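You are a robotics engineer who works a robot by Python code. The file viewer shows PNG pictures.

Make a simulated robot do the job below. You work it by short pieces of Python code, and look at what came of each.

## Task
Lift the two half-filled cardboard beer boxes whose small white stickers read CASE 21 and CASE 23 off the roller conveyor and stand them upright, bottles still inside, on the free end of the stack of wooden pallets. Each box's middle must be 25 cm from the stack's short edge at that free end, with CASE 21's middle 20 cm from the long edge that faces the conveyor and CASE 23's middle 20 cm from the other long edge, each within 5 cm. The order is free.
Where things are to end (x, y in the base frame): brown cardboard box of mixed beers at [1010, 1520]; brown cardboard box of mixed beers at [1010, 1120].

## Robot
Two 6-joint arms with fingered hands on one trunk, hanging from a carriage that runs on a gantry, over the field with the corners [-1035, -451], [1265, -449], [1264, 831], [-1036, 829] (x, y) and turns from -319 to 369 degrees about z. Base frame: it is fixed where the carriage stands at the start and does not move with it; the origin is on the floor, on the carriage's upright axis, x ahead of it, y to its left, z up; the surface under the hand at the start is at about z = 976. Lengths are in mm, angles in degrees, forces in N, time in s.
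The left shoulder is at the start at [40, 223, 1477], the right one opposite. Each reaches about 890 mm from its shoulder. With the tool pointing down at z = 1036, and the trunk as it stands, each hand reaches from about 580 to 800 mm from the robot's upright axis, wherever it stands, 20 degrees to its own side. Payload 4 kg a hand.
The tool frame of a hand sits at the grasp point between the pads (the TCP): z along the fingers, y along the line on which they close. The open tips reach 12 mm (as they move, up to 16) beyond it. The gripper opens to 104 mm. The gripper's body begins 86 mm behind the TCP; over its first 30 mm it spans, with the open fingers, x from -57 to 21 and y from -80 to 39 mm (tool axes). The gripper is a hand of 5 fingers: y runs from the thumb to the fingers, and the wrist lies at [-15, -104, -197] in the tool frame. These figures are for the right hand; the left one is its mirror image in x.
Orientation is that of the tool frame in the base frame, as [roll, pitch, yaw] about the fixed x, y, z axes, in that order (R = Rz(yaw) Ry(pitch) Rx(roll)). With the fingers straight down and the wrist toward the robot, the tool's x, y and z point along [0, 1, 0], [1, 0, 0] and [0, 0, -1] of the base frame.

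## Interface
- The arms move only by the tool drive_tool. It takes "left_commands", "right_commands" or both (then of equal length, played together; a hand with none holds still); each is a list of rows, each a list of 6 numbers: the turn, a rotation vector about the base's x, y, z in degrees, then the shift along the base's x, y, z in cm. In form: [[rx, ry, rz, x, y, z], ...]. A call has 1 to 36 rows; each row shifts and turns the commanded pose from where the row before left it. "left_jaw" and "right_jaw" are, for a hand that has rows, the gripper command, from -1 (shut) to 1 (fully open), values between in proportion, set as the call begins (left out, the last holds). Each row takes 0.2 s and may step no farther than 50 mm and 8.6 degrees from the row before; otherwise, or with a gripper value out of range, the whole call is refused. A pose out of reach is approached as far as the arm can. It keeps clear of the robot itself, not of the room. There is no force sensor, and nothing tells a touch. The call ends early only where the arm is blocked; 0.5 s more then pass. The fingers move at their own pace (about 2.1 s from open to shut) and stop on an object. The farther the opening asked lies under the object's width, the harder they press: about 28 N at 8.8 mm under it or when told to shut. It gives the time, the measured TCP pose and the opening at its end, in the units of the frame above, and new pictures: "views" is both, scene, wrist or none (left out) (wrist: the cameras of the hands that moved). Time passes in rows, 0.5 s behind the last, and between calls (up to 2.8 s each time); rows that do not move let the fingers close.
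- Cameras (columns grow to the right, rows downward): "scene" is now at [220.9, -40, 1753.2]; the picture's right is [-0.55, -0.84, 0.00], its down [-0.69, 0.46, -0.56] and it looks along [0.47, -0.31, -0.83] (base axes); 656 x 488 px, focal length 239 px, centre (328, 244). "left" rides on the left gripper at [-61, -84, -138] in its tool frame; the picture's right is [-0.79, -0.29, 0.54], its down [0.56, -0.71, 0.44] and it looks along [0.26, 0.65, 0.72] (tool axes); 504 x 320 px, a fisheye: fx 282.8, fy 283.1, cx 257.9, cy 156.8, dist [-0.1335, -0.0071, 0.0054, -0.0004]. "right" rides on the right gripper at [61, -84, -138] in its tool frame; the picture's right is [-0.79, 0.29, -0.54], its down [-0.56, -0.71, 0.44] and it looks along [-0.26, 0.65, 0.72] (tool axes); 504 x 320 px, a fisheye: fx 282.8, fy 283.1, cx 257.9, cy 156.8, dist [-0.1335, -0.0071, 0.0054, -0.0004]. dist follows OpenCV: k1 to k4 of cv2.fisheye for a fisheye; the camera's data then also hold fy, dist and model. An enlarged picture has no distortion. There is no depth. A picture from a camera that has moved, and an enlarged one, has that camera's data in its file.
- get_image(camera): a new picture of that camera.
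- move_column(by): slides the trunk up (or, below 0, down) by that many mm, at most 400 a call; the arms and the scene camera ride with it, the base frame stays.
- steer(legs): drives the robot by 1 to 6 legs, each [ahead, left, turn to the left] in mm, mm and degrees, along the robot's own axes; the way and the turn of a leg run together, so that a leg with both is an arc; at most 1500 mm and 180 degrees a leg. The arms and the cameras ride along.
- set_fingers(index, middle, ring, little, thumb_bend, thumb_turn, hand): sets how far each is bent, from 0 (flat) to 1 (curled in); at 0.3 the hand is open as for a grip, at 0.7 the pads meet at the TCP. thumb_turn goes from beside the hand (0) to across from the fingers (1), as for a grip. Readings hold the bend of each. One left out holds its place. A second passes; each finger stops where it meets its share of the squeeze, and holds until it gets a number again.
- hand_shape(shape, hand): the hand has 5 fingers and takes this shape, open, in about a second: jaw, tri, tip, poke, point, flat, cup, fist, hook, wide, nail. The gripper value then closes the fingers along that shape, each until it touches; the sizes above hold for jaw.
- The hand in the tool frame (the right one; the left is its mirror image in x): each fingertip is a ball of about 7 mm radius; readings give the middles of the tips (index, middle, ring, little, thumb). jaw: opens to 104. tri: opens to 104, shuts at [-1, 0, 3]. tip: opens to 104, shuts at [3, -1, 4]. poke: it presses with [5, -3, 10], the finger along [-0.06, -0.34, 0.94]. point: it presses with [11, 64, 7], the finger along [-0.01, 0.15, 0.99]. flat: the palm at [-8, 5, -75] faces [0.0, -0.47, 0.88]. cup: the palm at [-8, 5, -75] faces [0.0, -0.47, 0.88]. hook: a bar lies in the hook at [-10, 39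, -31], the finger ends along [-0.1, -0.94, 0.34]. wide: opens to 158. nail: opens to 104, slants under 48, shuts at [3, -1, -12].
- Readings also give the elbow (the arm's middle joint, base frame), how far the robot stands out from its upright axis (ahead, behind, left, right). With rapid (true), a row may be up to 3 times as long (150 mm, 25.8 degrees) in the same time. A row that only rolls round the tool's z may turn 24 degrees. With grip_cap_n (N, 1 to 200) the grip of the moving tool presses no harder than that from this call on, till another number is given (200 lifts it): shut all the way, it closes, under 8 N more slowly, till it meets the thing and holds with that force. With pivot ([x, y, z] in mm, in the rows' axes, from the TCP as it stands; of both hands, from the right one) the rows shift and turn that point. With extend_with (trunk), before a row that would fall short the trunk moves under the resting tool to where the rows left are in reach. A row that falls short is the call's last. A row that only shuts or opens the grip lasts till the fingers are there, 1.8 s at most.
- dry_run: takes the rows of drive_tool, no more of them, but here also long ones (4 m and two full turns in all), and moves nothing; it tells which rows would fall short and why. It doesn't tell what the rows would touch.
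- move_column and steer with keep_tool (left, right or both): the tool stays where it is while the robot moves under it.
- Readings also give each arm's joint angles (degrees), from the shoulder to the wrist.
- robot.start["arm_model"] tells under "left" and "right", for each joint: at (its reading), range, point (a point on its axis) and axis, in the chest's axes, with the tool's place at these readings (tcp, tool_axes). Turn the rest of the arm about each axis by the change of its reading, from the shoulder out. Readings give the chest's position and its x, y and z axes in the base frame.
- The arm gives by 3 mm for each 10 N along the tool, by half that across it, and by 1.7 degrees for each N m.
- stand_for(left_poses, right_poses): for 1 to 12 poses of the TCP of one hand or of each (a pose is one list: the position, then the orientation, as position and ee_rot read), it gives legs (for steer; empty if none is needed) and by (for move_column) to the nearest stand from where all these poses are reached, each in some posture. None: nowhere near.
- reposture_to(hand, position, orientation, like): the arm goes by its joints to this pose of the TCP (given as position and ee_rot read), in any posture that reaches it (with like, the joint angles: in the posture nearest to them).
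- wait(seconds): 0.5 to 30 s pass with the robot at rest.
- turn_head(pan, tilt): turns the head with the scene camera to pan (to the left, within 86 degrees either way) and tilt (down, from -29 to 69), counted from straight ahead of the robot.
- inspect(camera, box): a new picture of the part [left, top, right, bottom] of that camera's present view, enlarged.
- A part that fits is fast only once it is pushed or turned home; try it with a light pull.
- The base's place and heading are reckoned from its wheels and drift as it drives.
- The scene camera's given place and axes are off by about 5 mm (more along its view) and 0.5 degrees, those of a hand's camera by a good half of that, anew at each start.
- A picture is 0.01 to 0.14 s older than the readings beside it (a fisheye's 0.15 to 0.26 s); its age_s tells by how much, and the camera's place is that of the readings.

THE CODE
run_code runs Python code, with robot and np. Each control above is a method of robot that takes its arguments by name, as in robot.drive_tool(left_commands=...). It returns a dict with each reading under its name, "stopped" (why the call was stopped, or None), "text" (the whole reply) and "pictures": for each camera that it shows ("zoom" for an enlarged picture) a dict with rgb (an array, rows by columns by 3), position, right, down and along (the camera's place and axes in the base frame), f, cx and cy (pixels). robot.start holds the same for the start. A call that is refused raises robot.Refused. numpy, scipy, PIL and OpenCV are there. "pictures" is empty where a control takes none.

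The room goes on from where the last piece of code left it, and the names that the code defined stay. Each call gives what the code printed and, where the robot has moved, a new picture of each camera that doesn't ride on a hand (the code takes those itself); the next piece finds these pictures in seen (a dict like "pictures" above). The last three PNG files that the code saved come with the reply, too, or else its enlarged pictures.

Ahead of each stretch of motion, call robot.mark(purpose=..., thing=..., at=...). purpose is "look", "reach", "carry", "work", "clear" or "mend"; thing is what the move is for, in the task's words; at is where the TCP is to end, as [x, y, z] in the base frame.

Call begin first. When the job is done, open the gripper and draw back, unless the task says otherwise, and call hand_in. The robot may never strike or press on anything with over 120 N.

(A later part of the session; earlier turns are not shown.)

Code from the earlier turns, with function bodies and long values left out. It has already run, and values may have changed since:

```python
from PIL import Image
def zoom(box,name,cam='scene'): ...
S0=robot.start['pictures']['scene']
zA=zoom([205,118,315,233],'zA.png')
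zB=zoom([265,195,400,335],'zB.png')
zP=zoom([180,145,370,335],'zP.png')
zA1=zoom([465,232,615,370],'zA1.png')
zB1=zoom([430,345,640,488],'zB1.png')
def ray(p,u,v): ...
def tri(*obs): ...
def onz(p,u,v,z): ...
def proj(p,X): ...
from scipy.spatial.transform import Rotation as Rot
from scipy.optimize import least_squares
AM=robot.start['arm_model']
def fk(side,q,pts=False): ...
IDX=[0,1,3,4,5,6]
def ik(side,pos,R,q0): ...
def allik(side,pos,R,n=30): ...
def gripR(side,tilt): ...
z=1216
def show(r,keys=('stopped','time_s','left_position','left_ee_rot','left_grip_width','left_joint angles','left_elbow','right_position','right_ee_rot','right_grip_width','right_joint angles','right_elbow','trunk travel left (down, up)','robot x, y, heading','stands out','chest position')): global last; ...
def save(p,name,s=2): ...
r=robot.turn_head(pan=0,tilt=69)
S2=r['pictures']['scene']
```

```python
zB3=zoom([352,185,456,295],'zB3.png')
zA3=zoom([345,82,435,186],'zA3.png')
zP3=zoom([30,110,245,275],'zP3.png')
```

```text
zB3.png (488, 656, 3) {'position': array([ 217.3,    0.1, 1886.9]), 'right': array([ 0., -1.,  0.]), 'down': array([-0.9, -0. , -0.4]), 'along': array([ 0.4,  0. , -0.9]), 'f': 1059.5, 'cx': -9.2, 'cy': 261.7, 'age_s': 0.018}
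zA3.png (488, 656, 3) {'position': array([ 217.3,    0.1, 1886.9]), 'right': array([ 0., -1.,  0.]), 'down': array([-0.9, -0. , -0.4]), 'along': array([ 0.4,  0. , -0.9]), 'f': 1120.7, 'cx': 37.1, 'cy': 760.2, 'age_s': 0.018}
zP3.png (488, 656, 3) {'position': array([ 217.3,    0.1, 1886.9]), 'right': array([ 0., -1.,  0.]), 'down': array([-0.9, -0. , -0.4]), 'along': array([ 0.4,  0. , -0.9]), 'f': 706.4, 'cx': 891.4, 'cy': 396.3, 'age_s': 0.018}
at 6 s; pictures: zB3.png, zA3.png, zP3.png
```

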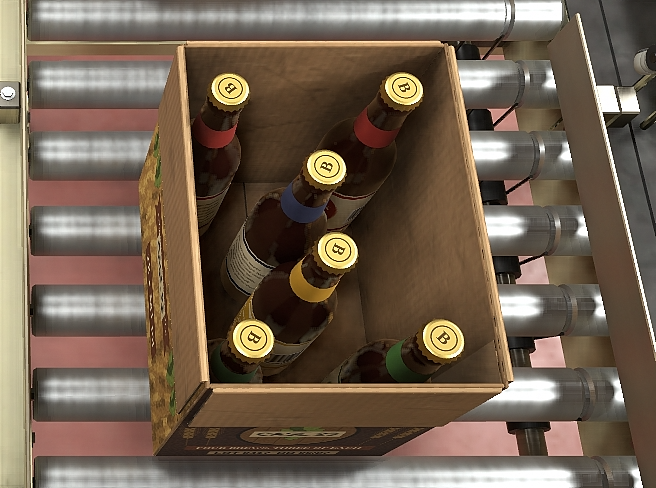

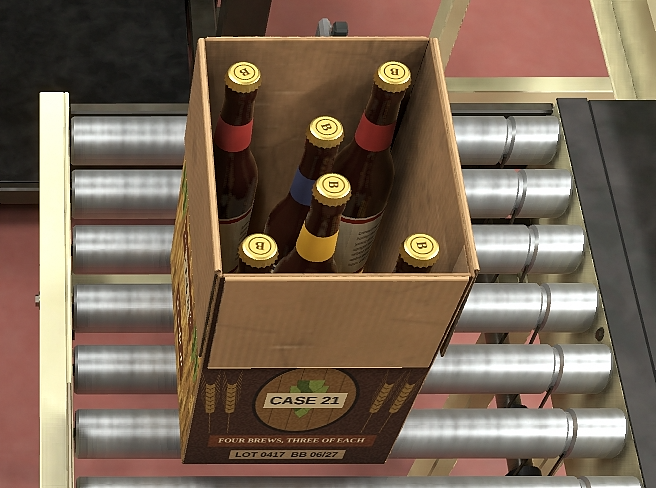

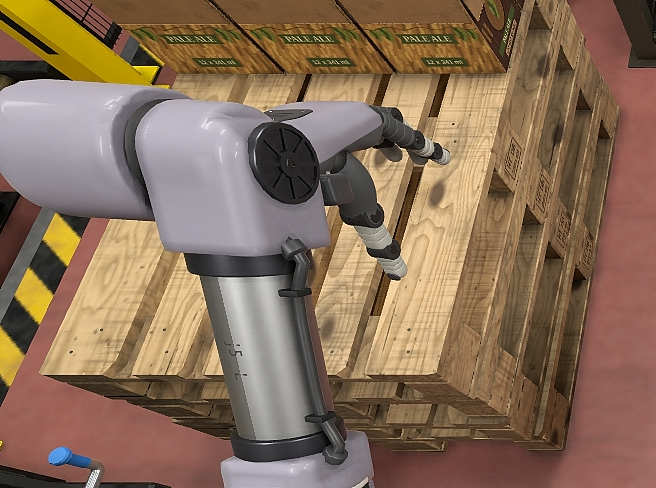

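```python
print('caps B')
for a,b,c in [((184,132),(266,150),(230,89)),((316,68),(501,278),(402,89)),((293,151),(376,310),(326,167)),((338,208),(375,427),(338,250)),((314,315),(231,466),(253,338))]:
    print(tri((zB,*a),(zB1,*b),(zB3,*c)))
print('rim B')
for a,c in [((128,118),(183,44)),((329,21),(448,45)),((521,238),(507,385)),((301,377),(208,385))]:
    print(tri((zB,*a),(zB3,*c)),onz(zB3,*c,1214))
print('rim A')
for a,b,c in [((145,104),(255,31),(202,39)),((349,36),(513,114),(433,39)),((479,181),(543,331),(474,274)),((259,272),(231,204),(219,274))]:
    print(tri((zA,*a),(zA1,*b),(zA3,*c)),onz(zA3,*c,1214))
print('pallet')
print(tri((zP,114,235),(zP3,39,374)),tri((zP,337,471),(zP3,565,449)),tri((zP,477,194),(zP3,507,72)))
for z in (560,576,590): print(z,onz(zP3,39,374,z),onz(zP3,437,374,z),onz(zP3,507,72,z),onz(zP3,175,73,z))
print(onz(zP3,565,449,0),onz(zP3,620,108,0))
print('rail',onz(zB3,20,10,985),onz(zB3,20,480,985),'guide',onz(zB3,579,14,1050))
qR0=np.array(last['right_joint angles']);qL0=np.array(last['left_joint angles'])
for side,sg,q0 in (('right',-1,qR0),('left',1,qL0)):
  for q1 in allik(side,[530,sg*98,1275-1625],gripR(side,25),12):
    print(side,q1)
    for s in np.linspace(0,1,9):
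        p,R,P=fk(side,q0+(q1-q0)*s,True);print('  ',p+[0,-238,1625],'z',R[:,2].round(2),'elbow',P[3]+[0,-238,1625])
```

```text
caps B
(array([ 619.1, -176. , 1204. ]), [1.0, 0.7, 0.9])
(array([ 622.8, -307. , 1197.4]), [1.5, 1.1, 1.6])
(array([ 557.2, -241.8, 1199.3]), [1.2, 0.8, 1.3])
(array([ 494.1, -243.5, 1196.1]), [1.5, 0.7, 1.1])
(array([ 427.5, -176.7, 1201.6]), [2.0, 0.8, 1.4])
rim B
(array([ 668.3, -146.6, 1189.2]), [0.5, 0.5]) [ 652.5 -141.9 1214. ]
(array([ 666.1, -350.1, 1191.6]), [0.8, 0.8]) [ 651.8 -338.1 1214. ]
(array([ 413. , -376.3, 1135.8]), [1.1, 1.1]) [ 393.3 -336.3 1214. ]
(array([ 412.3, -156.2, 1138.5]), [1.2, 1.2]) [ 393.1 -141.4 1214. ]
rim A
(array([1148.4, -141.6, 1210.4]), [0.6, 1.2, 0.8]) [1144.7 -140.8 1214. ]
(array([1141.8, -339.6, 1215. ]), [0.6, 1.4, 1.5]) [1144.9 -339.4 1214. ]
(array([ 883., -338., 1214.]), [0.4, 1.2, 0.8]) [ 884.1 -338.  1214. ]
(array([ 882.7, -141.9, 1213.3]), [1.3, 1.8, 2.1]) [ 883.9 -140.3 1214. ]
pallet
(array([ 738.3, 1601.3,  665.1]), [2.0, 2.0]) (array([636.9, 672.7, 500.6]), [5.6, 5.6]) (array([1457.1,  858.7,  685.9]), [3.3, 3.3])
560 [ 781.1 1740.1  560. ] [781.9 927.9 560. ] [1587.2  944.8  560. ] [1583.2 1758.4  560. ]
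576 [ 774.4 1719.1  576. ] [775.1 916.7 576. ] [1570.7  933.4  576. ] [1566.8 1737.2  576. ]
590 [ 768.4 1700.8  590. ] [769.1 906.9 590. ] [1556.2  923.4  590. ] [1552.4 1718.7  590. ]
[793.5 909.7   0. ] [2005.4  926.6    0. ]
rail [840.3 -28.7 985. ] [370.3 -24.5 985. ] guide [ 791.5 -547.9 1050. ]
right [  20.5    4.9    0.    96.3 -138.1   91.1   91.5]
   [ 480.8 -614.9 1364.2] z [-0.  0. -1.] elbow [ 143.3 -774.9 1725.8]
   [ 518.  -587.8 1426.3] z [ 0.3  0.2 -0.9] elbow [  95.4 -799.3 1667.6]
   [ 518.1 -564.1 1471.5] z [ 0.5  0.3 -0.8] elbow [  62.  -804.6 1597.1]
   [ 501.8 -538.9 1480.8] z [ 0.6  0.3 -0.7] elbow [  46.6 -790.5 1521.5]
   [ 489.8 -509.1 1454.1] z [ 0.7  0.4 -0.6] elbow [  50.1 -757.8 1448.4]
   [ 492.1 -474.1 1404.1] z [ 0.7  0.3 -0.7] elbow [  71.1 -708.2 1385.7]
   [ 506.3 -433.8 1347.7] z [ 0.6  0.2 -0.7] elbow [ 105.3 -644.7 1339.8]
   [ 522.6 -387.7 1300.5] z [ 0.6  0.1 -0.8] elbow [ 146.8 -570.8 1315.3]
   [ 530. -336. 1275.] z [ 0.4  0.  -0.9] elbow [ 188.3 -490.7 1314.4]
right [  19.8  -15.1    0.   109.5   22.6 -103.9  -85.8]
   [ 480.8 -614.9 1364.2] z [-0.  0. -1.] elbow [ 143.3 -774.9 1725.8]
   [ 485.1 -680.1 1367.4] z [ 0.1 -0.1 -1. ] elbow [  88.8 -801.8 1654.2]
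   [ 476.4 -725.1 1349.7] z [ 0.1 -0.3 -1. ] elbow [  51.5 -801.7 1568.9]
   [ 465.  -740.  1314.8] z [ 0.1 -0.3 -0.9] elbow [  36.1 -774.7 1480.3]
   [ 460.7 -719.1 1272.1] z [ 0.1 -0.4 -0.9] elbow [  43.2 -722.8 1399.7]
   [ 468.6 -662.3 1235.1] z [ 0.1 -0.4 -0.9] elbow [  69.1 -650.3 1337.5]
   [ 488.1 -574.1 1217. ] z [ 0.1 -0.3 -0.9] elbow [ 107.  -562.8 1301.7]
   [ 512.3 -462.1 1228.4] z [ 0.3 -0.2 -0.9] elbow [ 147.6 -467.2 1296.8]
   [ 530. -336. 1275.] z [ 0.4  0.  -0.9] elbow [ 181.  -371.1 1322.7]
left [  20.5    5.     0.    96.3 -138.1   91.1   91.5]
   [ 592.7  186.3 1363.3] z [-0. -0. -1.] elbow [ 229.   144.4 1383.7]
   [ 650.3  225.1 1419.4] z [ 0.4  0.2 -0.9] elbow [ 226.5  129.2 1372.4]
   [ 675.1  234.  1504. ] z [ 0.7  0.3 -0.6] elbow [ 223.2  113.6 1361.8]
   [ 674.7  189.3 1585. ] z [ 0.9  0.4 -0.3] elbow [ 219.1   97.6 1351.9]
   [ 662.5   94.4 1625.1] z [ 1.   0.2 -0. ] elbow [ 214.2   81.4 1342.7]
   [ 647.3  -20.4 1599.6] z [ 1. -0.  0.] elbow [ 208.7   65.  1334.3]
   [ 626.9 -113.7 1510.5] z [ 0.9 -0.2 -0.2] elbow [ 202.5   48.4 1326.8]
   [ 590.8 -154.8 1387.4] z [ 0.8 -0.2 -0.6] elbow [ 195.7   31.6 1320.1]
   [ 530. -140. 1275.] z [ 0.4  0.  -0.9] elbow [ 188.4   14.7 1314.4]
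left [  19.8  -15.1    0.   109.5   22.6 -103.9  -85.8]
   [ 592.7  186.3 1363.3] z [-0. -0. -1.] elbow [ 229.   144.4 1383.7]
   [ 588.1  144.3 1338.8] z [-0.   0.1 -1. ] elbow [ 229.2  115.4 1367. ]
   [ 582.1  102.7 1318.1] z [-0.   0.1 -1. ] elbow [ 227.3   85.1 1352.5]
   [ 574.9   61.3 1301.2] z [ 0.   0.1 -1. ] elbow [ 223.4   54.1 1340.5]
   [ 567.    20.3 1288.1] z [ 0.1  0.1 -1. ] elbow [ 217.7   22.4 1331.1]
   [ 558.4  -20.5 1278.9] z [ 0.2  0.1 -1. ] elbow [ 210.3   -9.6 1324.5]
   [ 549.4  -60.9 1273.6] z [ 0.2  0.1 -1. ] elbow [ 201.6  -41.7 1320.8]
   [ 539.9 -100.8 1272.3] z [ 0.3  0.1 -0.9] elbow [ 191.7  -73.5 1320.2]
   [ 530. -140. 1275.] z [ 0.4 -0.  -0.9] elbow [ 181.  -104.8 1322.6]
at 6 s; pictures: none, as the robot has not moved
```

```python
robot.mark(purpose="reach",thing="beer box CASE 23",at=[518,-338,1176])
r=robot.steer(legs=[[-15,-239,0]])
show(r)
S3=r['pictures']['scene'];save(S3,'s3.png')
def Rof(e): return Rot.from_euler('xyz',e,degrees=True).as_matrix()
def eul(R): return Rot.from_matrix(R).as_euler('xyz',degrees=True).round(2).tolist()
def ease(n,a=0.3):
    t=np.linspace(0,1,2001);v=np.minimum(1,np.minimum(t,1-t)/a);v=0.5-0.5*np.cos(np.pi*v)
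    s=np.cumsum(v);s=(s-s[0])/(s[-1]-s[0]);return np.interp(np.linspace(0,1,n+1),t,s)
def rows_from(ps,Rs):
    return [np.r_[np.degrees(Rot.from_matrix(Rs[i+1]@Rs[i].T).as_rotvec()),(ps[i+1]-ps[i])/10].round(4).tolist() for i in range(len(ps)-1)]
def path(p0,R0,p1,R1,n,via=None,a=0.3):
    p0=np.array(p0,float);p1=np.array(p1,float);s=ease(n,a);rv=Rot.from_matrix(R1@R0.T).as_rotvec()
    if via is None: ps=[p0+(p1-p0)*x for x in s]
    else:
        via=np.array(via,float);ps=[(1-x)**2*p0+2*x*(1-x)*via+x*x*p1 for x in s]
    return rows_from(ps,[Rot.from_rotvec(rv*x).as_matrix()@R0 for x in s])
def pose(side,r=None):
    r=r or last;return np.array(r[side+'_position']),Rof(r[side+'_ee_rot'])
def mx(rows):
    a=np.array(rows);return np.linalg.norm(a[:,:3],axis=1).max(),np.linalg.norm(a[:,3:],axis=1).max()*10
pL,RL=pose('left')
rowsL=path(pL,RL,[517,-141,1265],gripR('left',25),16,via=[530,-141,1350])
print(mx(rowsL))
print(robot.dry_run(left_commands=rowsL)['text'])
```

```text
stopped : None
time_s : 7.5
left_position : [578.2, 188.8, 1364.3]
left_ee_rot : [179.9, -0.1, 90.0]
left_grip_width : 103.4
left_joint angles : [32.4, 27.6, 0.0, 97.8, 27.6, -92.3, 3.6]
left_elbow : [211.7, 146.7, 1384.7]
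right_position : [465.2, -613.3, 1363.5]
right_ee_rot : [179.9, -0.1, 90.0]
right_grip_width : 103.6
right_joint angles : [-33.5, 114.1, 0.0, 127.2, 33.4, -33.5, 86.6]
right_elbow : [126.6, -773.8, 1725.6]
trunk travel left (down, up) : [-798.0, 2.0]
robot x, y, heading : [-16.0, -236.6, 0.0]
stands out : [669.0, 94.0, 487.0, 618.0]
chest position : [-15.9, -237.5, 1625.1]
(np.float64(8.27164911489843), np.float64(47.74356040347221))
left hand would fall short: row 10, 11, 12 (row 10: the arm would meet the robot's body; short by 23.0 mm and 8.0 degrees; another posture of the arm reaches the last pose; with extend_with the robot looks for a place from which the rows are in reach)
left fingertips at the last pose, as now bent (base frame): [[507.0, -199.0, 1257.0], [527.0, -200.0, 1265.0], [544.0, -200.0, 1278.0], [558.0, -196.0, 1304.0], [517.0, -82.0, 1263.0]]
at 8 s; pictures: scene, s3.png
```

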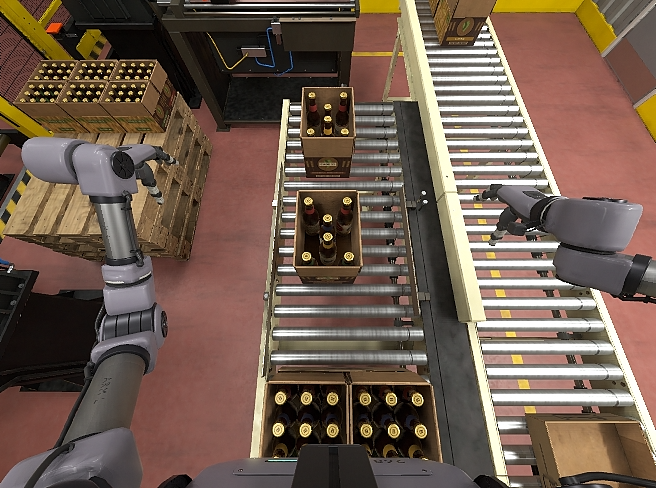

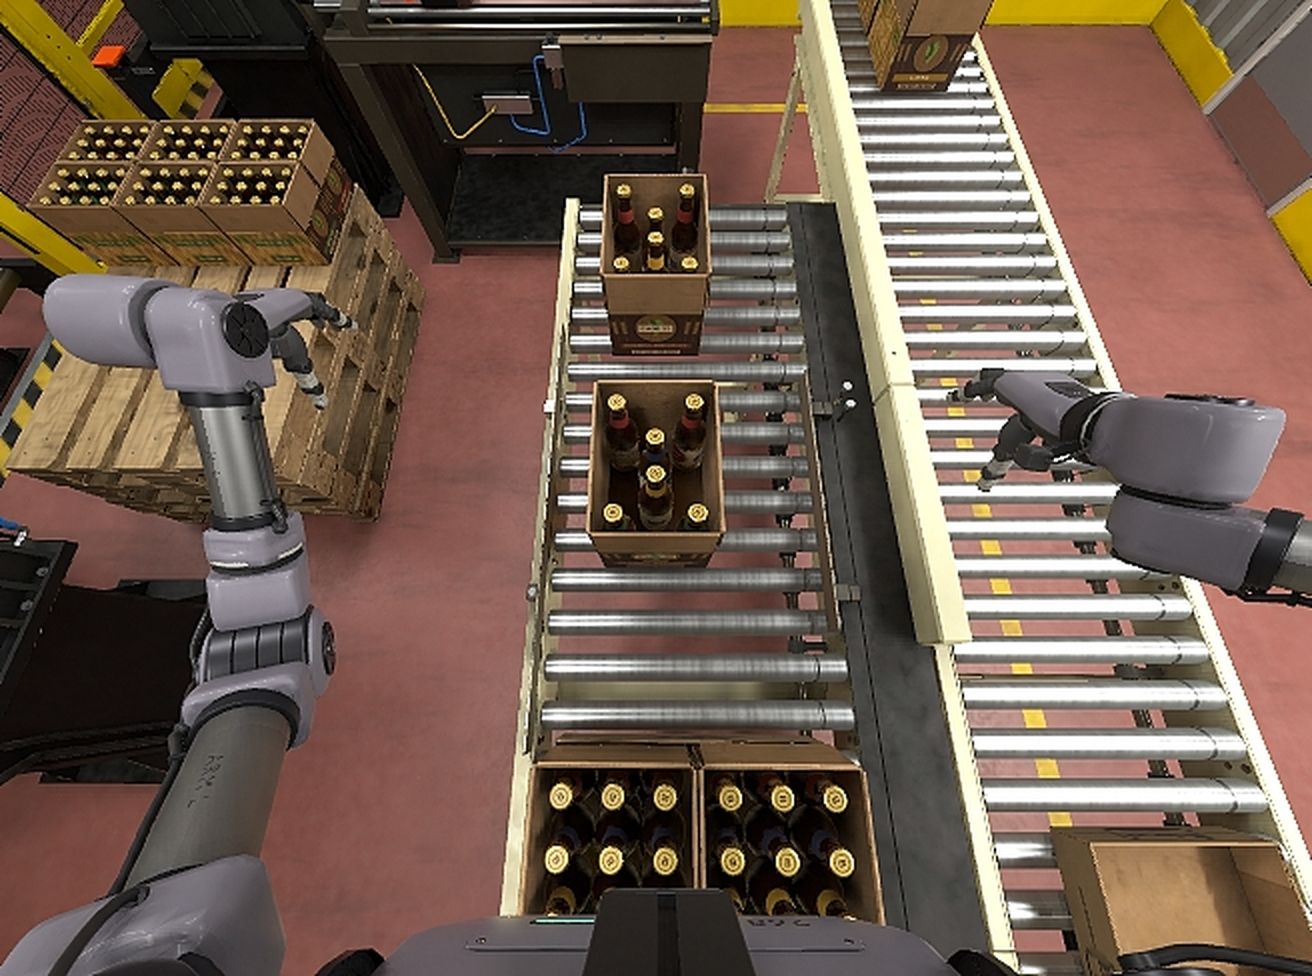

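```python
zB4=zoom([282,180,374,290],'zB4.png')
zA4=zoom([285,80,375,184],'zA4.png')
zP4=zoom([0,110,225,275],'zP4.png')
```

```text
zB4.png (488, 656, 3) {'position': array([ 201.7, -236.1, 1886.9]), 'right': array([ 0., -1.,  0.]), 'down': array([-0.9, -0. , -0.4]), 'along': array([ 0.4,  0. , -0.9]), 'f': 1059.5, 'cx': 328.0, 'cy': 283.9, 'age_s': 0.02}
zA4.png (488, 656, 3) {'position': array([ 201.7, -236.1, 1886.9]), 'right': array([ 0., -1.,  0.]), 'down': array([-0.9, -0. , -0.4]), 'along': array([ 0.4,  0. , -0.9]), 'f': 1120.7, 'cx': 318.6, 'cy': 769.5, 'age_s': 0.02}
zP4.png (488, 656, 3) {'position': array([ 201.7, -236.1, 1886.9]), 'right': array([ 0., -1.,  0.]), 'down': array([-0.9, -0. , -0.4]), 'along': array([ 0.4,  0. , -0.9]), 'f': 696.3, 'cx': 956.3, 'cy': 394.2, 'age_s': 0.02}
at 8 s; pictures: zB4.png, zA4.png, zP4.png
```

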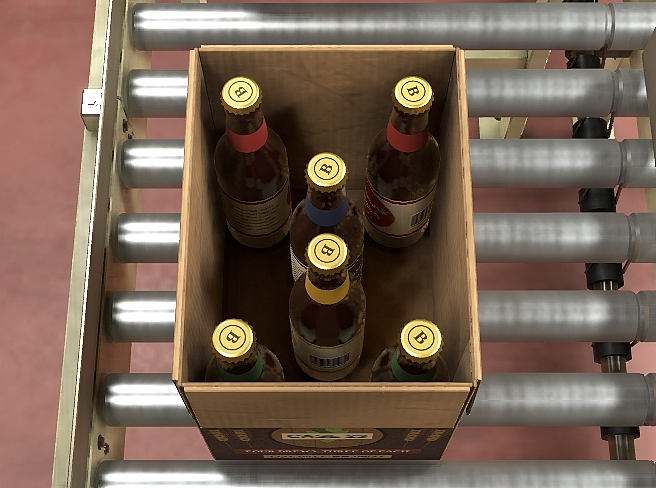

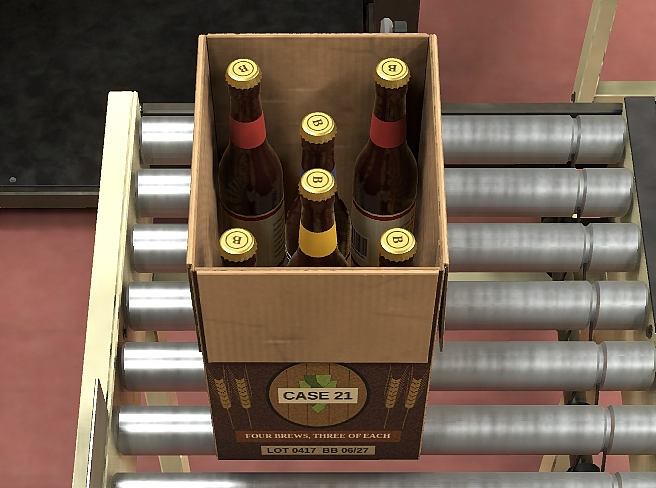

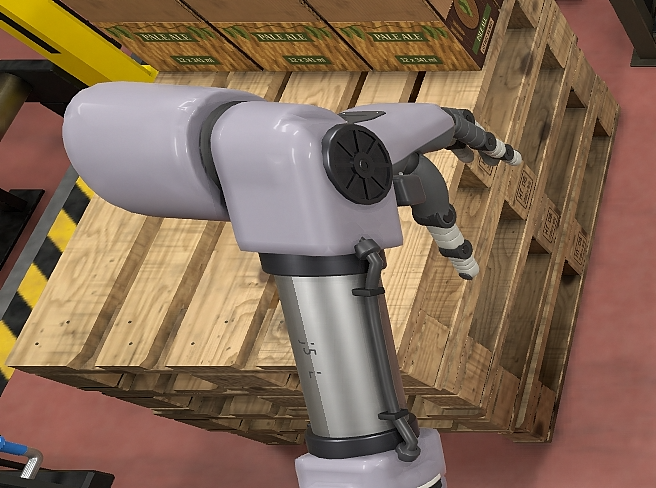

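```python
print('rim B')
for c,d in [((183,44),(195,48)),((448,45),(459,48)),((507,385),(475,385)),((208,385),(180,385))]:
    print(tri((zB3,*c),(zB4,*d)),onz(zB4,*d,1214))
print('caps')
for c,d in [((230,89),(241,93)),((402,89),(414,93)),((326,167),(327,169)),((338,250),(328,250)),((253,338),(232,338)),((443,338),(421,338))]:
    print(tri((zB3,*c),(zB4,*d)))
print('rim A')
for c,d in [((202,39),(203,36)),((433,39),(433,36)),((474,274),(444,268)),((219,274),(192,268))]:
    print(tri((zA3,*c),(zA4,*d)),onz(zA4,*d,1214))
print('bottom',tri((zA3,182,463),(zA4,218,459)),tri((zA3,382,463),(zA4,419,459)),tri((zB3,156,456),(zB4,215,459)))
print('rail end',tri((zA3,40,92),(zA4,108,92)),tri((zA3,69,92),(zA4,138,92)))
print('pallet',tri((zP3,39,374),(zP4,6,366)),tri((zP3,507,72),(zP4,481,71)),tri((zP3,175,73),(zP4,156,72)),tri((zP3,565,449),(zP4,552,441)))
print('right guide',tri((zB3,579,14),(S3,803/2,385/2)))
zg=zoom([235,160,315,330],'zg.png')
```

```text
rim B
(array([ 642.6, -138.7, 1229. ]), [0.1, 0.1]) [ 652.5 -136.5 1214. ]
(array([ 643.6, -331.6, 1227.1]), [0.2, 0.2]) [ 652.7 -333.5 1214. ]
(array([ 390.1, -331.1, 1224.2]), [0.5, 0.5]) [ 392.5 -332.5 1214. ]
(array([ 390.7, -139.8, 1221.4]), [0.5, 0.5]) [ 392.3 -138.7 1214. ]
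caps
(array([ 611.4, -172.4, 1218.4]), [0.3, 0.3])
(array([ 614.3, -298.9, 1213.7]), [0.2, 0.2])
(array([ 549.6, -235.1, 1217.4]), [0.0, 0.0])
(array([ 486.6, -235.8, 1218.3]), [0.3, 0.3])
(array([ 423.4, -172.2, 1219. ]), [0.2, 0.2])
(array([ 423.8, -297.7, 1218. ]), [0.2, 0.2])
rim A
(array([1123.7, -137.6, 1228.9]), [0.3, 0.3]) [1144.2 -135.4 1214. ]
(array([1125.4, -332.3, 1227.8]), [0.3, 0.3]) [1144.3 -334.3 1214. ]
(array([ 871.4, -331.6, 1226.5]), [0.2, 0.2]) [ 883.7 -333.4 1214. ]
(array([ 873.8, -138.2, 1223.8]), [0.2, 0.2]) [ 883.5 -136.8 1214. ]
bottom (array([ 873.7, -138.5,  987.5]), [0.2, 0.2]) (array([ 879.5, -333.3,  979.8]), [0.1, 0.1]) (array([ 389.8, -139.6,  991.5]), [0.3, 0.3])
rail end (array([1351. ,   -2. , 1003.1]), [0.4, 0.4]) (array([1357.2,  -34.2,  998.3]), [0.4, 0.4])
pallet (array([ 782.2, 1745.5,  555.7]), [0.7, 0.7]) (array([1538.6,  912.1,  604.9]), [1.6, 1.6]) (array([1549. , 1715.9,  591.1]), [1.5, 1.5]) (array([792.3, 908.1,   3.2]), [0.2, 0.2])
right guide (array([ 762.7, -533.7, 1065.3]), [15.2, 15.2])
zg.png (488, 656, 3) {'position': array([ 201.7, -236.1, 1886.9]), 'right': array([ 0., -1.,  0.]), 'down': array([-0.9, -0. , -0.4]), 'along': array([ 0.4,  0. , -0.9]), 'f': 685.6, 'cx': 480.1, 'cy': 241.1, 'age_s': 0.02}
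at 8 s; pictures: zg.png
```

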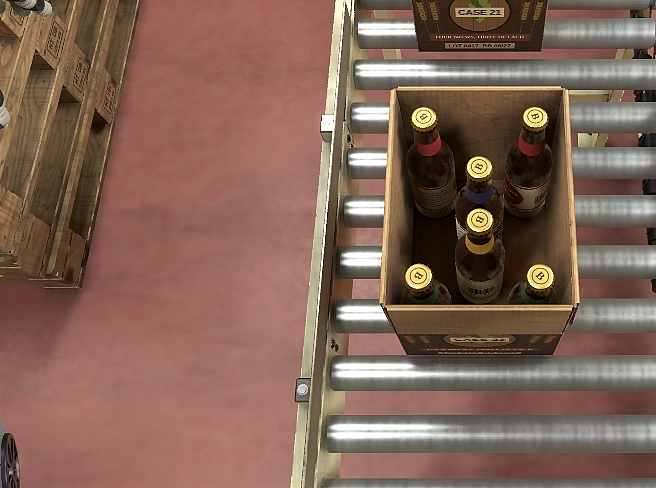

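```python
ch=np.array(last['chest position'])
PL=np.array([517,-137.5,1290.]);PR=np.array([517,-333,1290.])
qL,e=ik('left',PL-ch,gripR('left',25),[20,5,0,96,-138,91,91]);print(qL,e)
qR,e=ik('right',PR-ch,gripR('right',25),[20,5,0,96,-138,91,91]);print(qR,e)
robot.mark(purpose="reach",thing="beer box CASE 23",at=[517,-137.5,1177])
try:
    r=robot.reposture_to(hand='left',position=PL.tolist(),orientation=eul(gripR('left',25)),like=qL.round(1).tolist())
    show(r)
    if not r['stopped']:
        robot.mark(purpose="reach",thing="beer box CASE 23",at=[517,-333,1177])
        r=robot.reposture_to(hand='right',position=PR.tolist(),orientation=eul(gripR('right',25)),like=qR.round(1).tolist())
        show(r)
except robot.Refused as ex: print('refused',ex)
```

```text
[  22.1    5.3    0.    96.9 -137.6   92.8   92.9] 6.425583046016544e-13
[  22.1    4.6    0.    97.  -138.4   92.9   92.9] 3.5639700507529757e-13
stopped : None
time_s : 11.8
left_position : [516.9, -138.8, 1290.5]
left_ee_rot : [-180.0, -25.1, -0.2]
left_grip_width : 103.7
left_joint angles : [22.1, 5.1, 0.0, 97.0, -137.8, 92.9, 92.8]
left_elbow : [181.2, 17.6, 1323.0]
right_position : [464.5, -613.6, 1364.1]
right_ee_rot : [179.9, -0.1, 90.0]
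right_grip_width : 103.6
right_joint angles : [-33.5, 114.1, 0.0, 127.2, 33.5, -33.6, 86.6]
right_elbow : [127.8, -773.2, 1727.8]
trunk travel left (down, up) : [-798.0, 2.0]
robot x, y, heading : [-16.0, -237.1, 0.0]
stands out : [583.0, 94.0, 307.0, 618.0]
chest position : [-16.0, -238.0, 1624.8]
stopped : None
time_s : 16.1
left_position : [516.9, -138.9, 1290.5]
left_ee_rot : [179.9, -25.1, -0.1]
left_grip_width : 103.7
left_joint angles : [22.2, 5.1, 0.0, 97.1, -137.7, 93.0, 92.9]
left_elbow : [180.8, 16.6, 1315.5]
right_position : [517.6, -333.6, 1291.1]
right_ee_rot : [-179.9, 25.0, 179.8]
right_grip_width : 104.0
right_joint angles : [22.1, 4.8, 0.0, 97.4, -138.4, 93.1, 93.2]
right_elbow : [181.9, -490.0, 1317.3]
trunk travel left (down, up) : [-798.0, 2.0]
robot x, y, heading : [-16.0, -237.1, 0.0]
stands out : [583.0, 94.0, 307.0, 304.0]
chest position : [-15.8, -236.2, 1623.6]
at 16 s; pictures: scene
```

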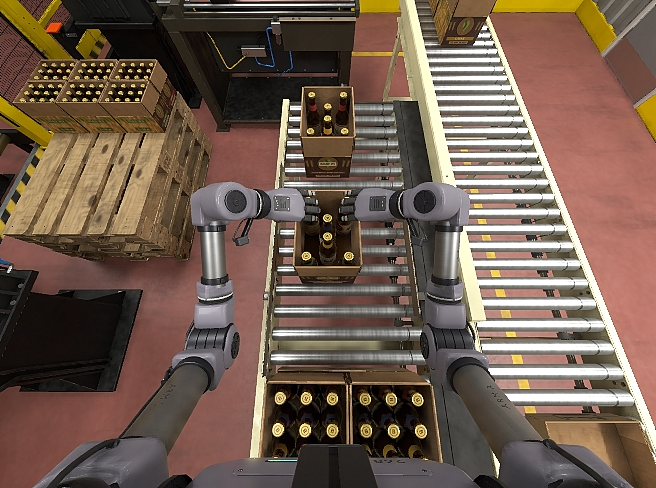

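```python
import cv2
def projf(p,X):
    d=np.array(X,float)-p['position'];x,y,z=d@p['right'],d@p['down'],d@p['along']
    if p.get('dist') is None: return np.array([p['cx']+p['f']*x/z,p['cy']+p['f']*y/z])
    r=np.hypot(x,y);th=np.arctan2(r,z);k=p['dist'];td=th*(1+k[0]*th**2+k[1]*th**4+k[2]*th**6+k[3]*th**8)
    return np.array([p['cx']+p['f']*td*x/r,p['cy']+p['fy']*td*y/r])
def ray(p,u,v):
    if p.get('dist') is not None:
        a,b=(u-p['cx'])/p['f'],(v-p['cy'])/p['fy'];td=np.hypot(a,b);k=p['dist'];th=td
        for _ in range(50): th=td/(1+k[0]*th**2+k[1]*th**4+k[2]*th**6+k[3]*th**8)
        d=np.array(p['along'])*np.cos(th)+(np.array(p['right'])*a+np.array(p['down'])*b)/td*np.sin(th)
    else: d=np.array(p['along'])+np.array(p['right'])*(u-p['cx'])/p['f']+np.array(p['down'])*(v-p['cy'])/p['f']
    return np.array(p['position'],float),d/np.linalg.norm(d)
def overlay(p,polys,name,s=2.5):
    im=cv2.resize(p['rgb'],None,fx=s,fy=s,interpolation=cv2.INTER_CUBIC).copy()
    for P in polys:
        P=np.array(P,float)
        for i in range(len(P)):
            for t in np.linspace(0,1,25):
                u=projf(p,P[i]*(1-t)+P[(i+1)%len(P)]*t)*s
                if np.all(np.abs(u)<5000): cv2.circle(im,(int(u[0]),int(u[1])),2,(0,255,0),-1)
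    Image.fromarray(im).save(name)
rim=[[652,-137.5,1216],[652,-333,1216],[392,-333,1216],[392,-137.5,1216]]
WL=robot.get_image(camera='left')['pictures']['left'];WR=robot.get_image(camera='right')['pictures']['right']
print({k:v for k,v in WL.items() if k!='rgb'})
overlay(WL,[rim],'wl.png');overlay(WR,[rim],'wr.png')
S4=seen['scene']
zP5=zoom([0,100,220,270],'zP5.png')
```

```text
{'position': array([ 402.9,  -51.7, 1389.2]), 'right': array([-0.5,  0.3, -0.8]), 'down': array([ 0.7,  0.7, -0.2]), 'along': array([ 0.5, -0.6, -0.5]), 'f': 282.8, 'cx': 257.9, 'cy': 156.8, 'fy': 283.1, 'dist': array([-0.1, -0. ,  0. , -0. ]), 'model': 'fisheye', 'age_s': 0.196}
zP5.png (488, 656, 3) {'position': array([ 201.7, -236.6, 1885.6]), 'right': array([ 0., -1.,  0.]), 'down': array([-0.9, -0. , -0.4]), 'along': array([ 0.4,  0. , -0.9]), 'f': 685.6, 'cx': 941.6, 'cy': 413.4, 'age_s': 0.02}
at 16 s; pictures: wl.png, wr.png, zP5.png
```

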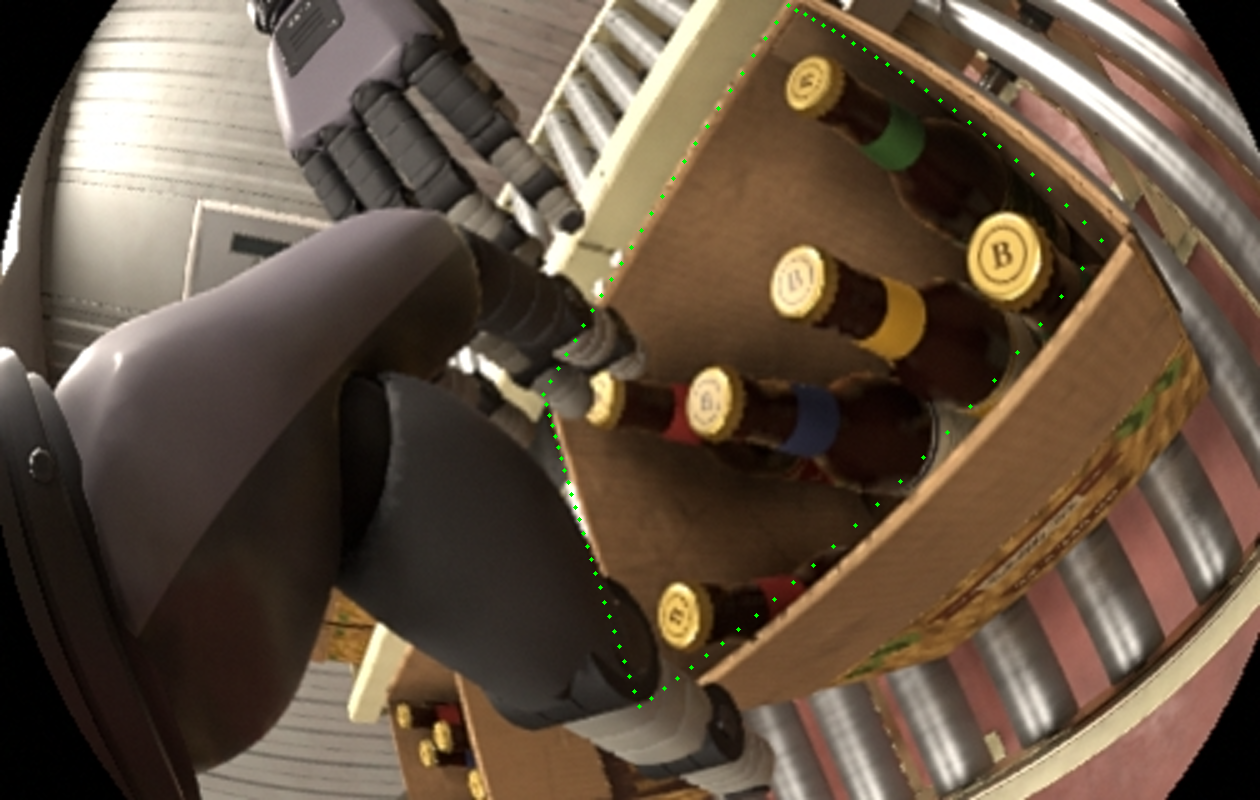

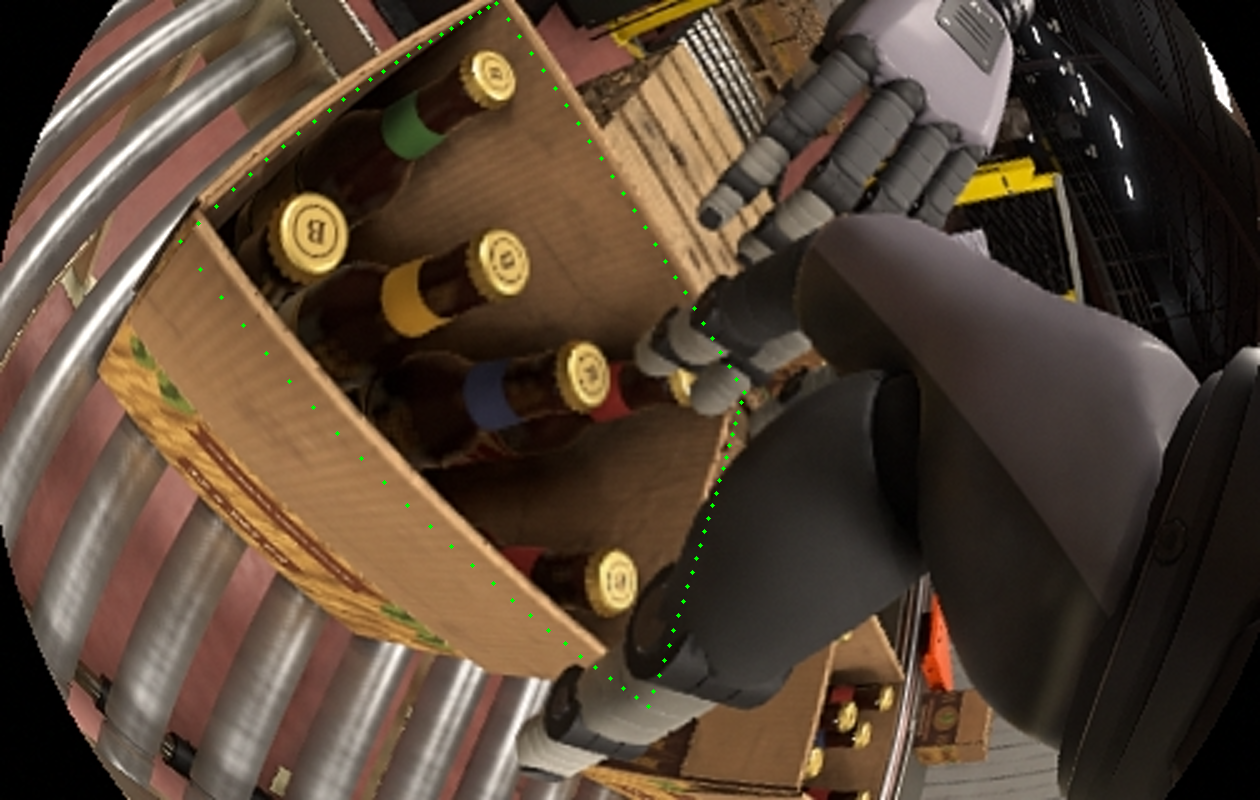

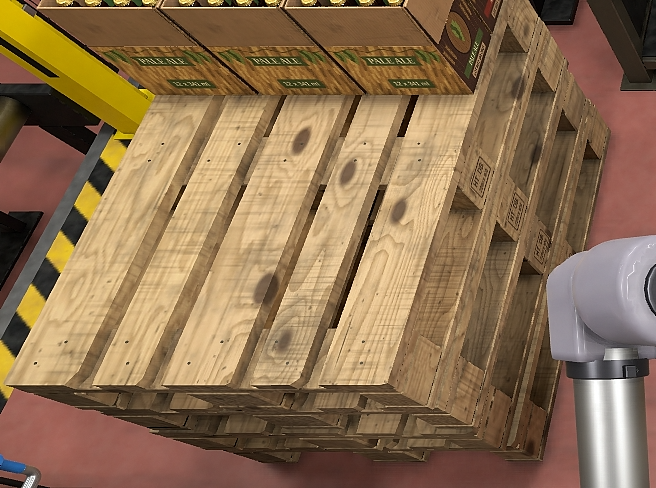

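```python
s=2.5
C=[]
for a,b in [((1003,258),(493,77)),((810,86),(314,235)),((797,282),(505,262)),((710,402),(590,375)),((678,616),(683,385)),((602,400),(618,581))]:
    x=tri((WL,a[0]/s,a[1]/s),(WR,b[0]/s,b[1]/s));print(x);C.append(x[0])
print(np.mean(C,0))
print('corner near-left',tri((WL,1132/s,232/s),(WR,506/s,-3/s)),'near-right',tri((WL,793/s,-2/s),(WR,199/s,207/s)))
for z in (1212,1216,1220):
    print(z,'left wall',[onz(WL,u/s,v/s,z) for u,v in [(1125,245),(930,492),(715,675)]],'from right',[onz(WR,u/s,v/s,z) for u,v in [(540,50),(680,275)]])
    print(z,'right wall',[onz(WR,u/s,v/s,z) for u,v in [(203,220),(400,468),(595,650)]],'from left',[onz(WL,u/s,v/s,z) for u,v in [(760,55),(615,285)]])
for z in (565,576,590): print(z,onz(zP5,6,385,z),onz(zP5,388,385,z),onz(zP5,474,96,z),onz(zP5,156,96,z))
print('pedestal base',onz(S4,141,290,0),onz(S4,115,391,0),[onz(S4,40,271,z) for z in (700,900,1100)])
print(tri((S2,165/2,548/2),(S3,77/2,541/2)))
```

```text
(array([ 421.6, -165.2, 1209.8]), [1.6, 1.6])
(array([ 421.5, -290.8, 1210.7]), [1.2, 1.2])
(array([ 483.9, -228.9, 1211.1]), [0.5, 0.5])
(array([ 547.2, -227.6, 1210.6]), [0.2, 0.2])
(array([ 614.8, -166.5, 1204.9]), [2.3, 2.3])
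(array([ 610.2, -289.9, 1210.1]), [0.3, 0.3])
[ 516.5 -228.2 1209.5]
corner near-left (array([ 387.3, -129.9, 1217.9]), [4.3, 4.3]) near-right (array([ 388. , -324.6, 1221.3]), [0.6, 0.6])
1212 left wall [array([ 387.2, -132.3, 1212. ]), array([ 484.5, -129.5, 1212. ]), array([ 601.8, -130.1, 1212. ])] from right [array([ 426.3, -122.9, 1212. ]), array([ 571.3, -126.2, 1212. ])]
1212 right wall [array([ 392. , -320.8, 1212. ]), array([ 493.6, -323.4, 1212. ]), array([ 609. , -324.7, 1212. ])] from left [array([ 422.6, -335.2, 1212. ]), array([ 568.1, -333.6, 1212. ])]
1216 left wall [array([ 387.5, -130.5, 1216. ]), array([ 482.7, -127.8, 1216. ]), array([ 597.3, -128.3, 1216. ])] from right [array([ 425.8, -129.6, 1216. ]), array([ 567.5, -132.7, 1216. ])]
1216 right wall [array([ 392.2, -323. , 1216. ]), array([ 491.6, -325.5, 1216. ]), array([ 604.4, -326.8, 1216. ])] from left [array([ 422.2, -328.8, 1216. ]), array([ 564.4, -327.2, 1216. ])]
1220 left wall [array([ 387.9, -128.6, 1220. ]), array([ 480.8, -126. , 1220. ]), array([ 592.8, -126.5, 1220. ])] from right [array([ 425.3, -136.2, 1220. ]), array([ 563.7, -139.3, 1220. ])]
1220 right wall [array([ 392.5, -325.2, 1220. ]), array([ 489.6, -327.6, 1220. ]), array([ 599.8, -328.9, 1220. ])] from left [array([ 421.7, -322.4, 1220. ]), array([ 560.7, -320.9, 1220. ])]
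565 [ 778.1 1729.4  565. ] [778.8 926.9 565. ] [1573.5  943.4  565. ] [1572.8 1745.2  565. ]
576 [ 773.3 1713.   576. ] [774.  917.2 576. ] [1562.   933.6  576. ] [1561.4 1728.7  576. ]
590 [ 767.2 1692.2  590. ] [767.9 904.9 590. ] [1547.5  921.1  590. ] [1546.9 1707.6  590. ]
pedestal base [ 545.3 1237.7    0. ] [-143.8 1219.1    0. ] [array([ 514.1, 1233.4,  700. ]), array([461.4, 985.4, 900. ]), array([ 408.7,  737.4, 1100. ])]
(array([ 522.1, 1274.1,  675.9]), [1.5, 1.5])
at 16 s; pictures: none, as the robot has not moved
```

```python
GL=np.array([513.5,-129.7,1178.]);GR=np.array([513.5,-326.7,1178.])
robot.mark(purpose="reach",thing="beer box CASE 23",at=GR.tolist())
pL,RL=pose('left');pR,RR=pose('right')
a=path(pL,RL,GL,gripR('left',25),7,via=[GL[0],GL[1],1245]);b=path(pR,RR,GR,gripR('right',25),7,via=[GR[0],GR[1],1245])
d=robot.dry_run(left_commands=a,right_commands=b);print(d['text'])
if 'short' not in d['text'] or 'no row' in d['text']:
    r=robot.drive_tool(left_commands=a,right_commands=b,left_jaw=0.0,right_jaw=0.0,views='wrist');show(r)
    save(r['pictures']['left'],'wl.png');save(r['pictures']['right'],'wr.png')
    zoom([270,170,386,290],'z.png')
```

```text
every row is in reach
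left fingertips at the last pose, as now bent (base frame): [[505.0, -186.0, 1170.0], [524.0, -187.0, 1178.0], [542.0, -187.0, 1190.0], [556.0, -183.0, 1217.0], [514.0, -69.0, 1176.0]]
right fingertips at the last pose, as now bent (base frame): [[504.0, -268.0, 1170.0], [523.0, -267.0, 1178.0], [541.0, -267.0, 1190.0], [555.0, -271.0, 1217.0], [514.0, -385.0, 1175.0]]
stopped : None
time_s : 18.0
left_position : [513.8, -129.2, 1177.0]
left_ee_rot : [-180.0, -25.0, 0.2]
left_grip_width : 52.3
left_joint angles : [14.8, 5.5, 0.0, 85.2, -136.6, 78.4, 80.7]
left_elbow : [138.6, 20.3, 1298.2]
right_position : [511.8, -327.1, 1176.4]
right_ee_rot : [-179.8, 24.9, -179.6]
right_grip_width : 50.9
right_joint angles : [14.7, 3.0, 0.0, 85.5, -139.0, 78.6, 80.6]
right_elbow : [144.3, -476.9, 1298.6]
trunk travel left (down, up) : [-798.0, 2.0]
robot x, y, heading : [-16.0, -237.1, 0.0]
stands out : [579.0, 94.0, 312.0, 295.0]
chest position : [-15.8, -236.2, 1623.6]
z.png (488, 656, 3) {'position': array([ 201.7, -236.6, 1885.6]), 'right': array([ 0., -1.,  0.]), 'down': array([-0.9, -0. , -0.4]), 'along': array([ 0.4,  0. , -0.9]), 'f': 971.3, 'cx': 328.0, 'cy': 300.9, 'age_s': 0.019}
at 18 s; pictures: scene, wl.png, wr.png, z.png
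```

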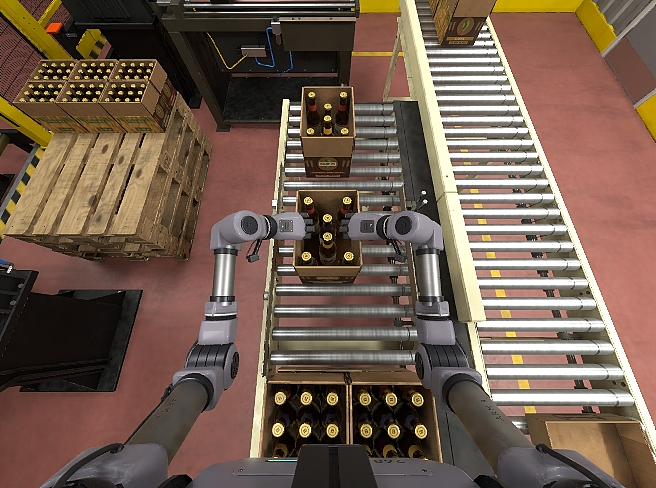

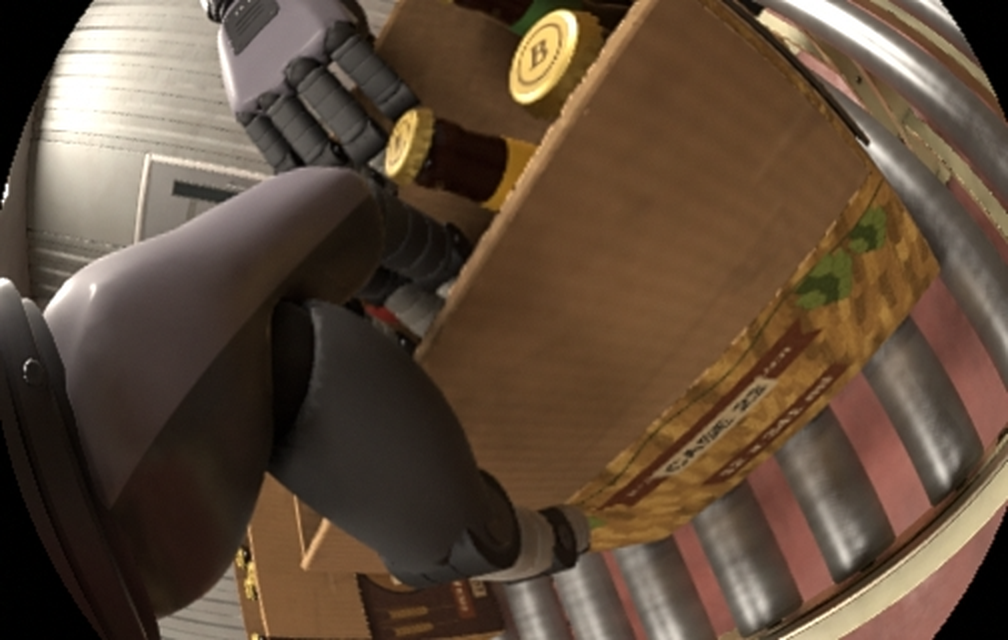

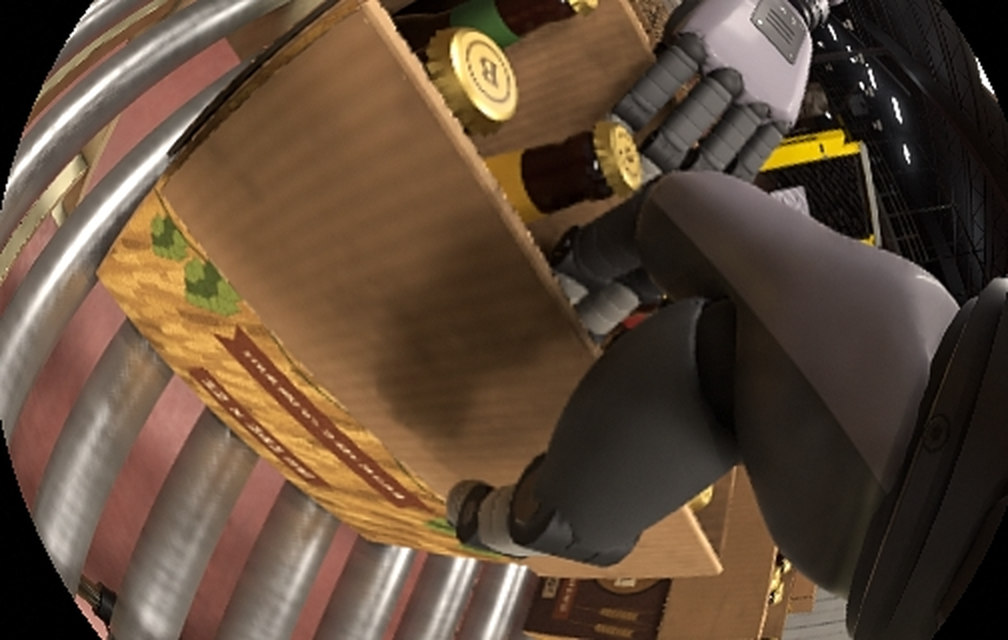

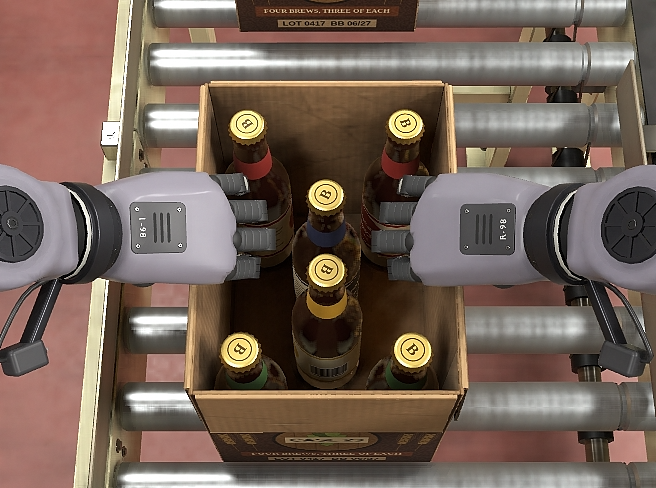

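```python
Z=[[0,0,0,0,0,0]]
r=robot.drive_tool(left_commands=Z,right_commands=Z,left_jaw=-1,right_jaw=-1);show(r,('stopped','time_s','left_position','left_grip_width','left_bend','left_fingertips','right_position','right_grip_width','right_bend','right_fingertips'))
H0L=robot.get_image(camera='left')['pictures']['left'];H0R=robot.get_image(camera='right')['pictures']['right']
save(H0L,'wl.png');save(H0R,'wr.png')
zH0=zoom([270,170,386,290],'z.png')
```

```text
stopped : None
time_s : 20.9
left_position : [513.7, -129.7, 1176.7]
left_grip_width : 2.7
left_bend : [0.68, 0.68, 0.68, 0.69, 0.71, 1.0]
left_fingertips : [[-5.9, 10.3, 3.9], [9.7, 10.1, 4.0], [27.1, 9.5, -0.4], [45.1, 10.3, -13.1], [0.3, -5.4, 2.1]]
right_position : [511.9, -325.9, 1177.2]
right_grip_width : 0.1
right_bend : [0.7, 0.71, 0.7, 0.71, 0.67, 1.0]
right_fingertips : [[6.0, 4.5, 4.3], [-10.1, 5.5, 2.9], [-25.9, 6.3, 0.8], [-44.3, 4.7, -11.9], [0.2, -9.0, 2.5]]
z.png (488, 656, 3) {'position': array([ 201.7, -236.6, 1885.6]), 'right': array([ 0., -1., -0.]), 'down': array([-0.9, -0. , -0.4]), 'along': array([ 0.4,  0. , -0.9]), 'f': 971.3, 'cx': 328.0, 'cy': 300.9, 'age_s': 0.041}
at 21 s; pictures: scene, wl.png, wr.png, z.png
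```

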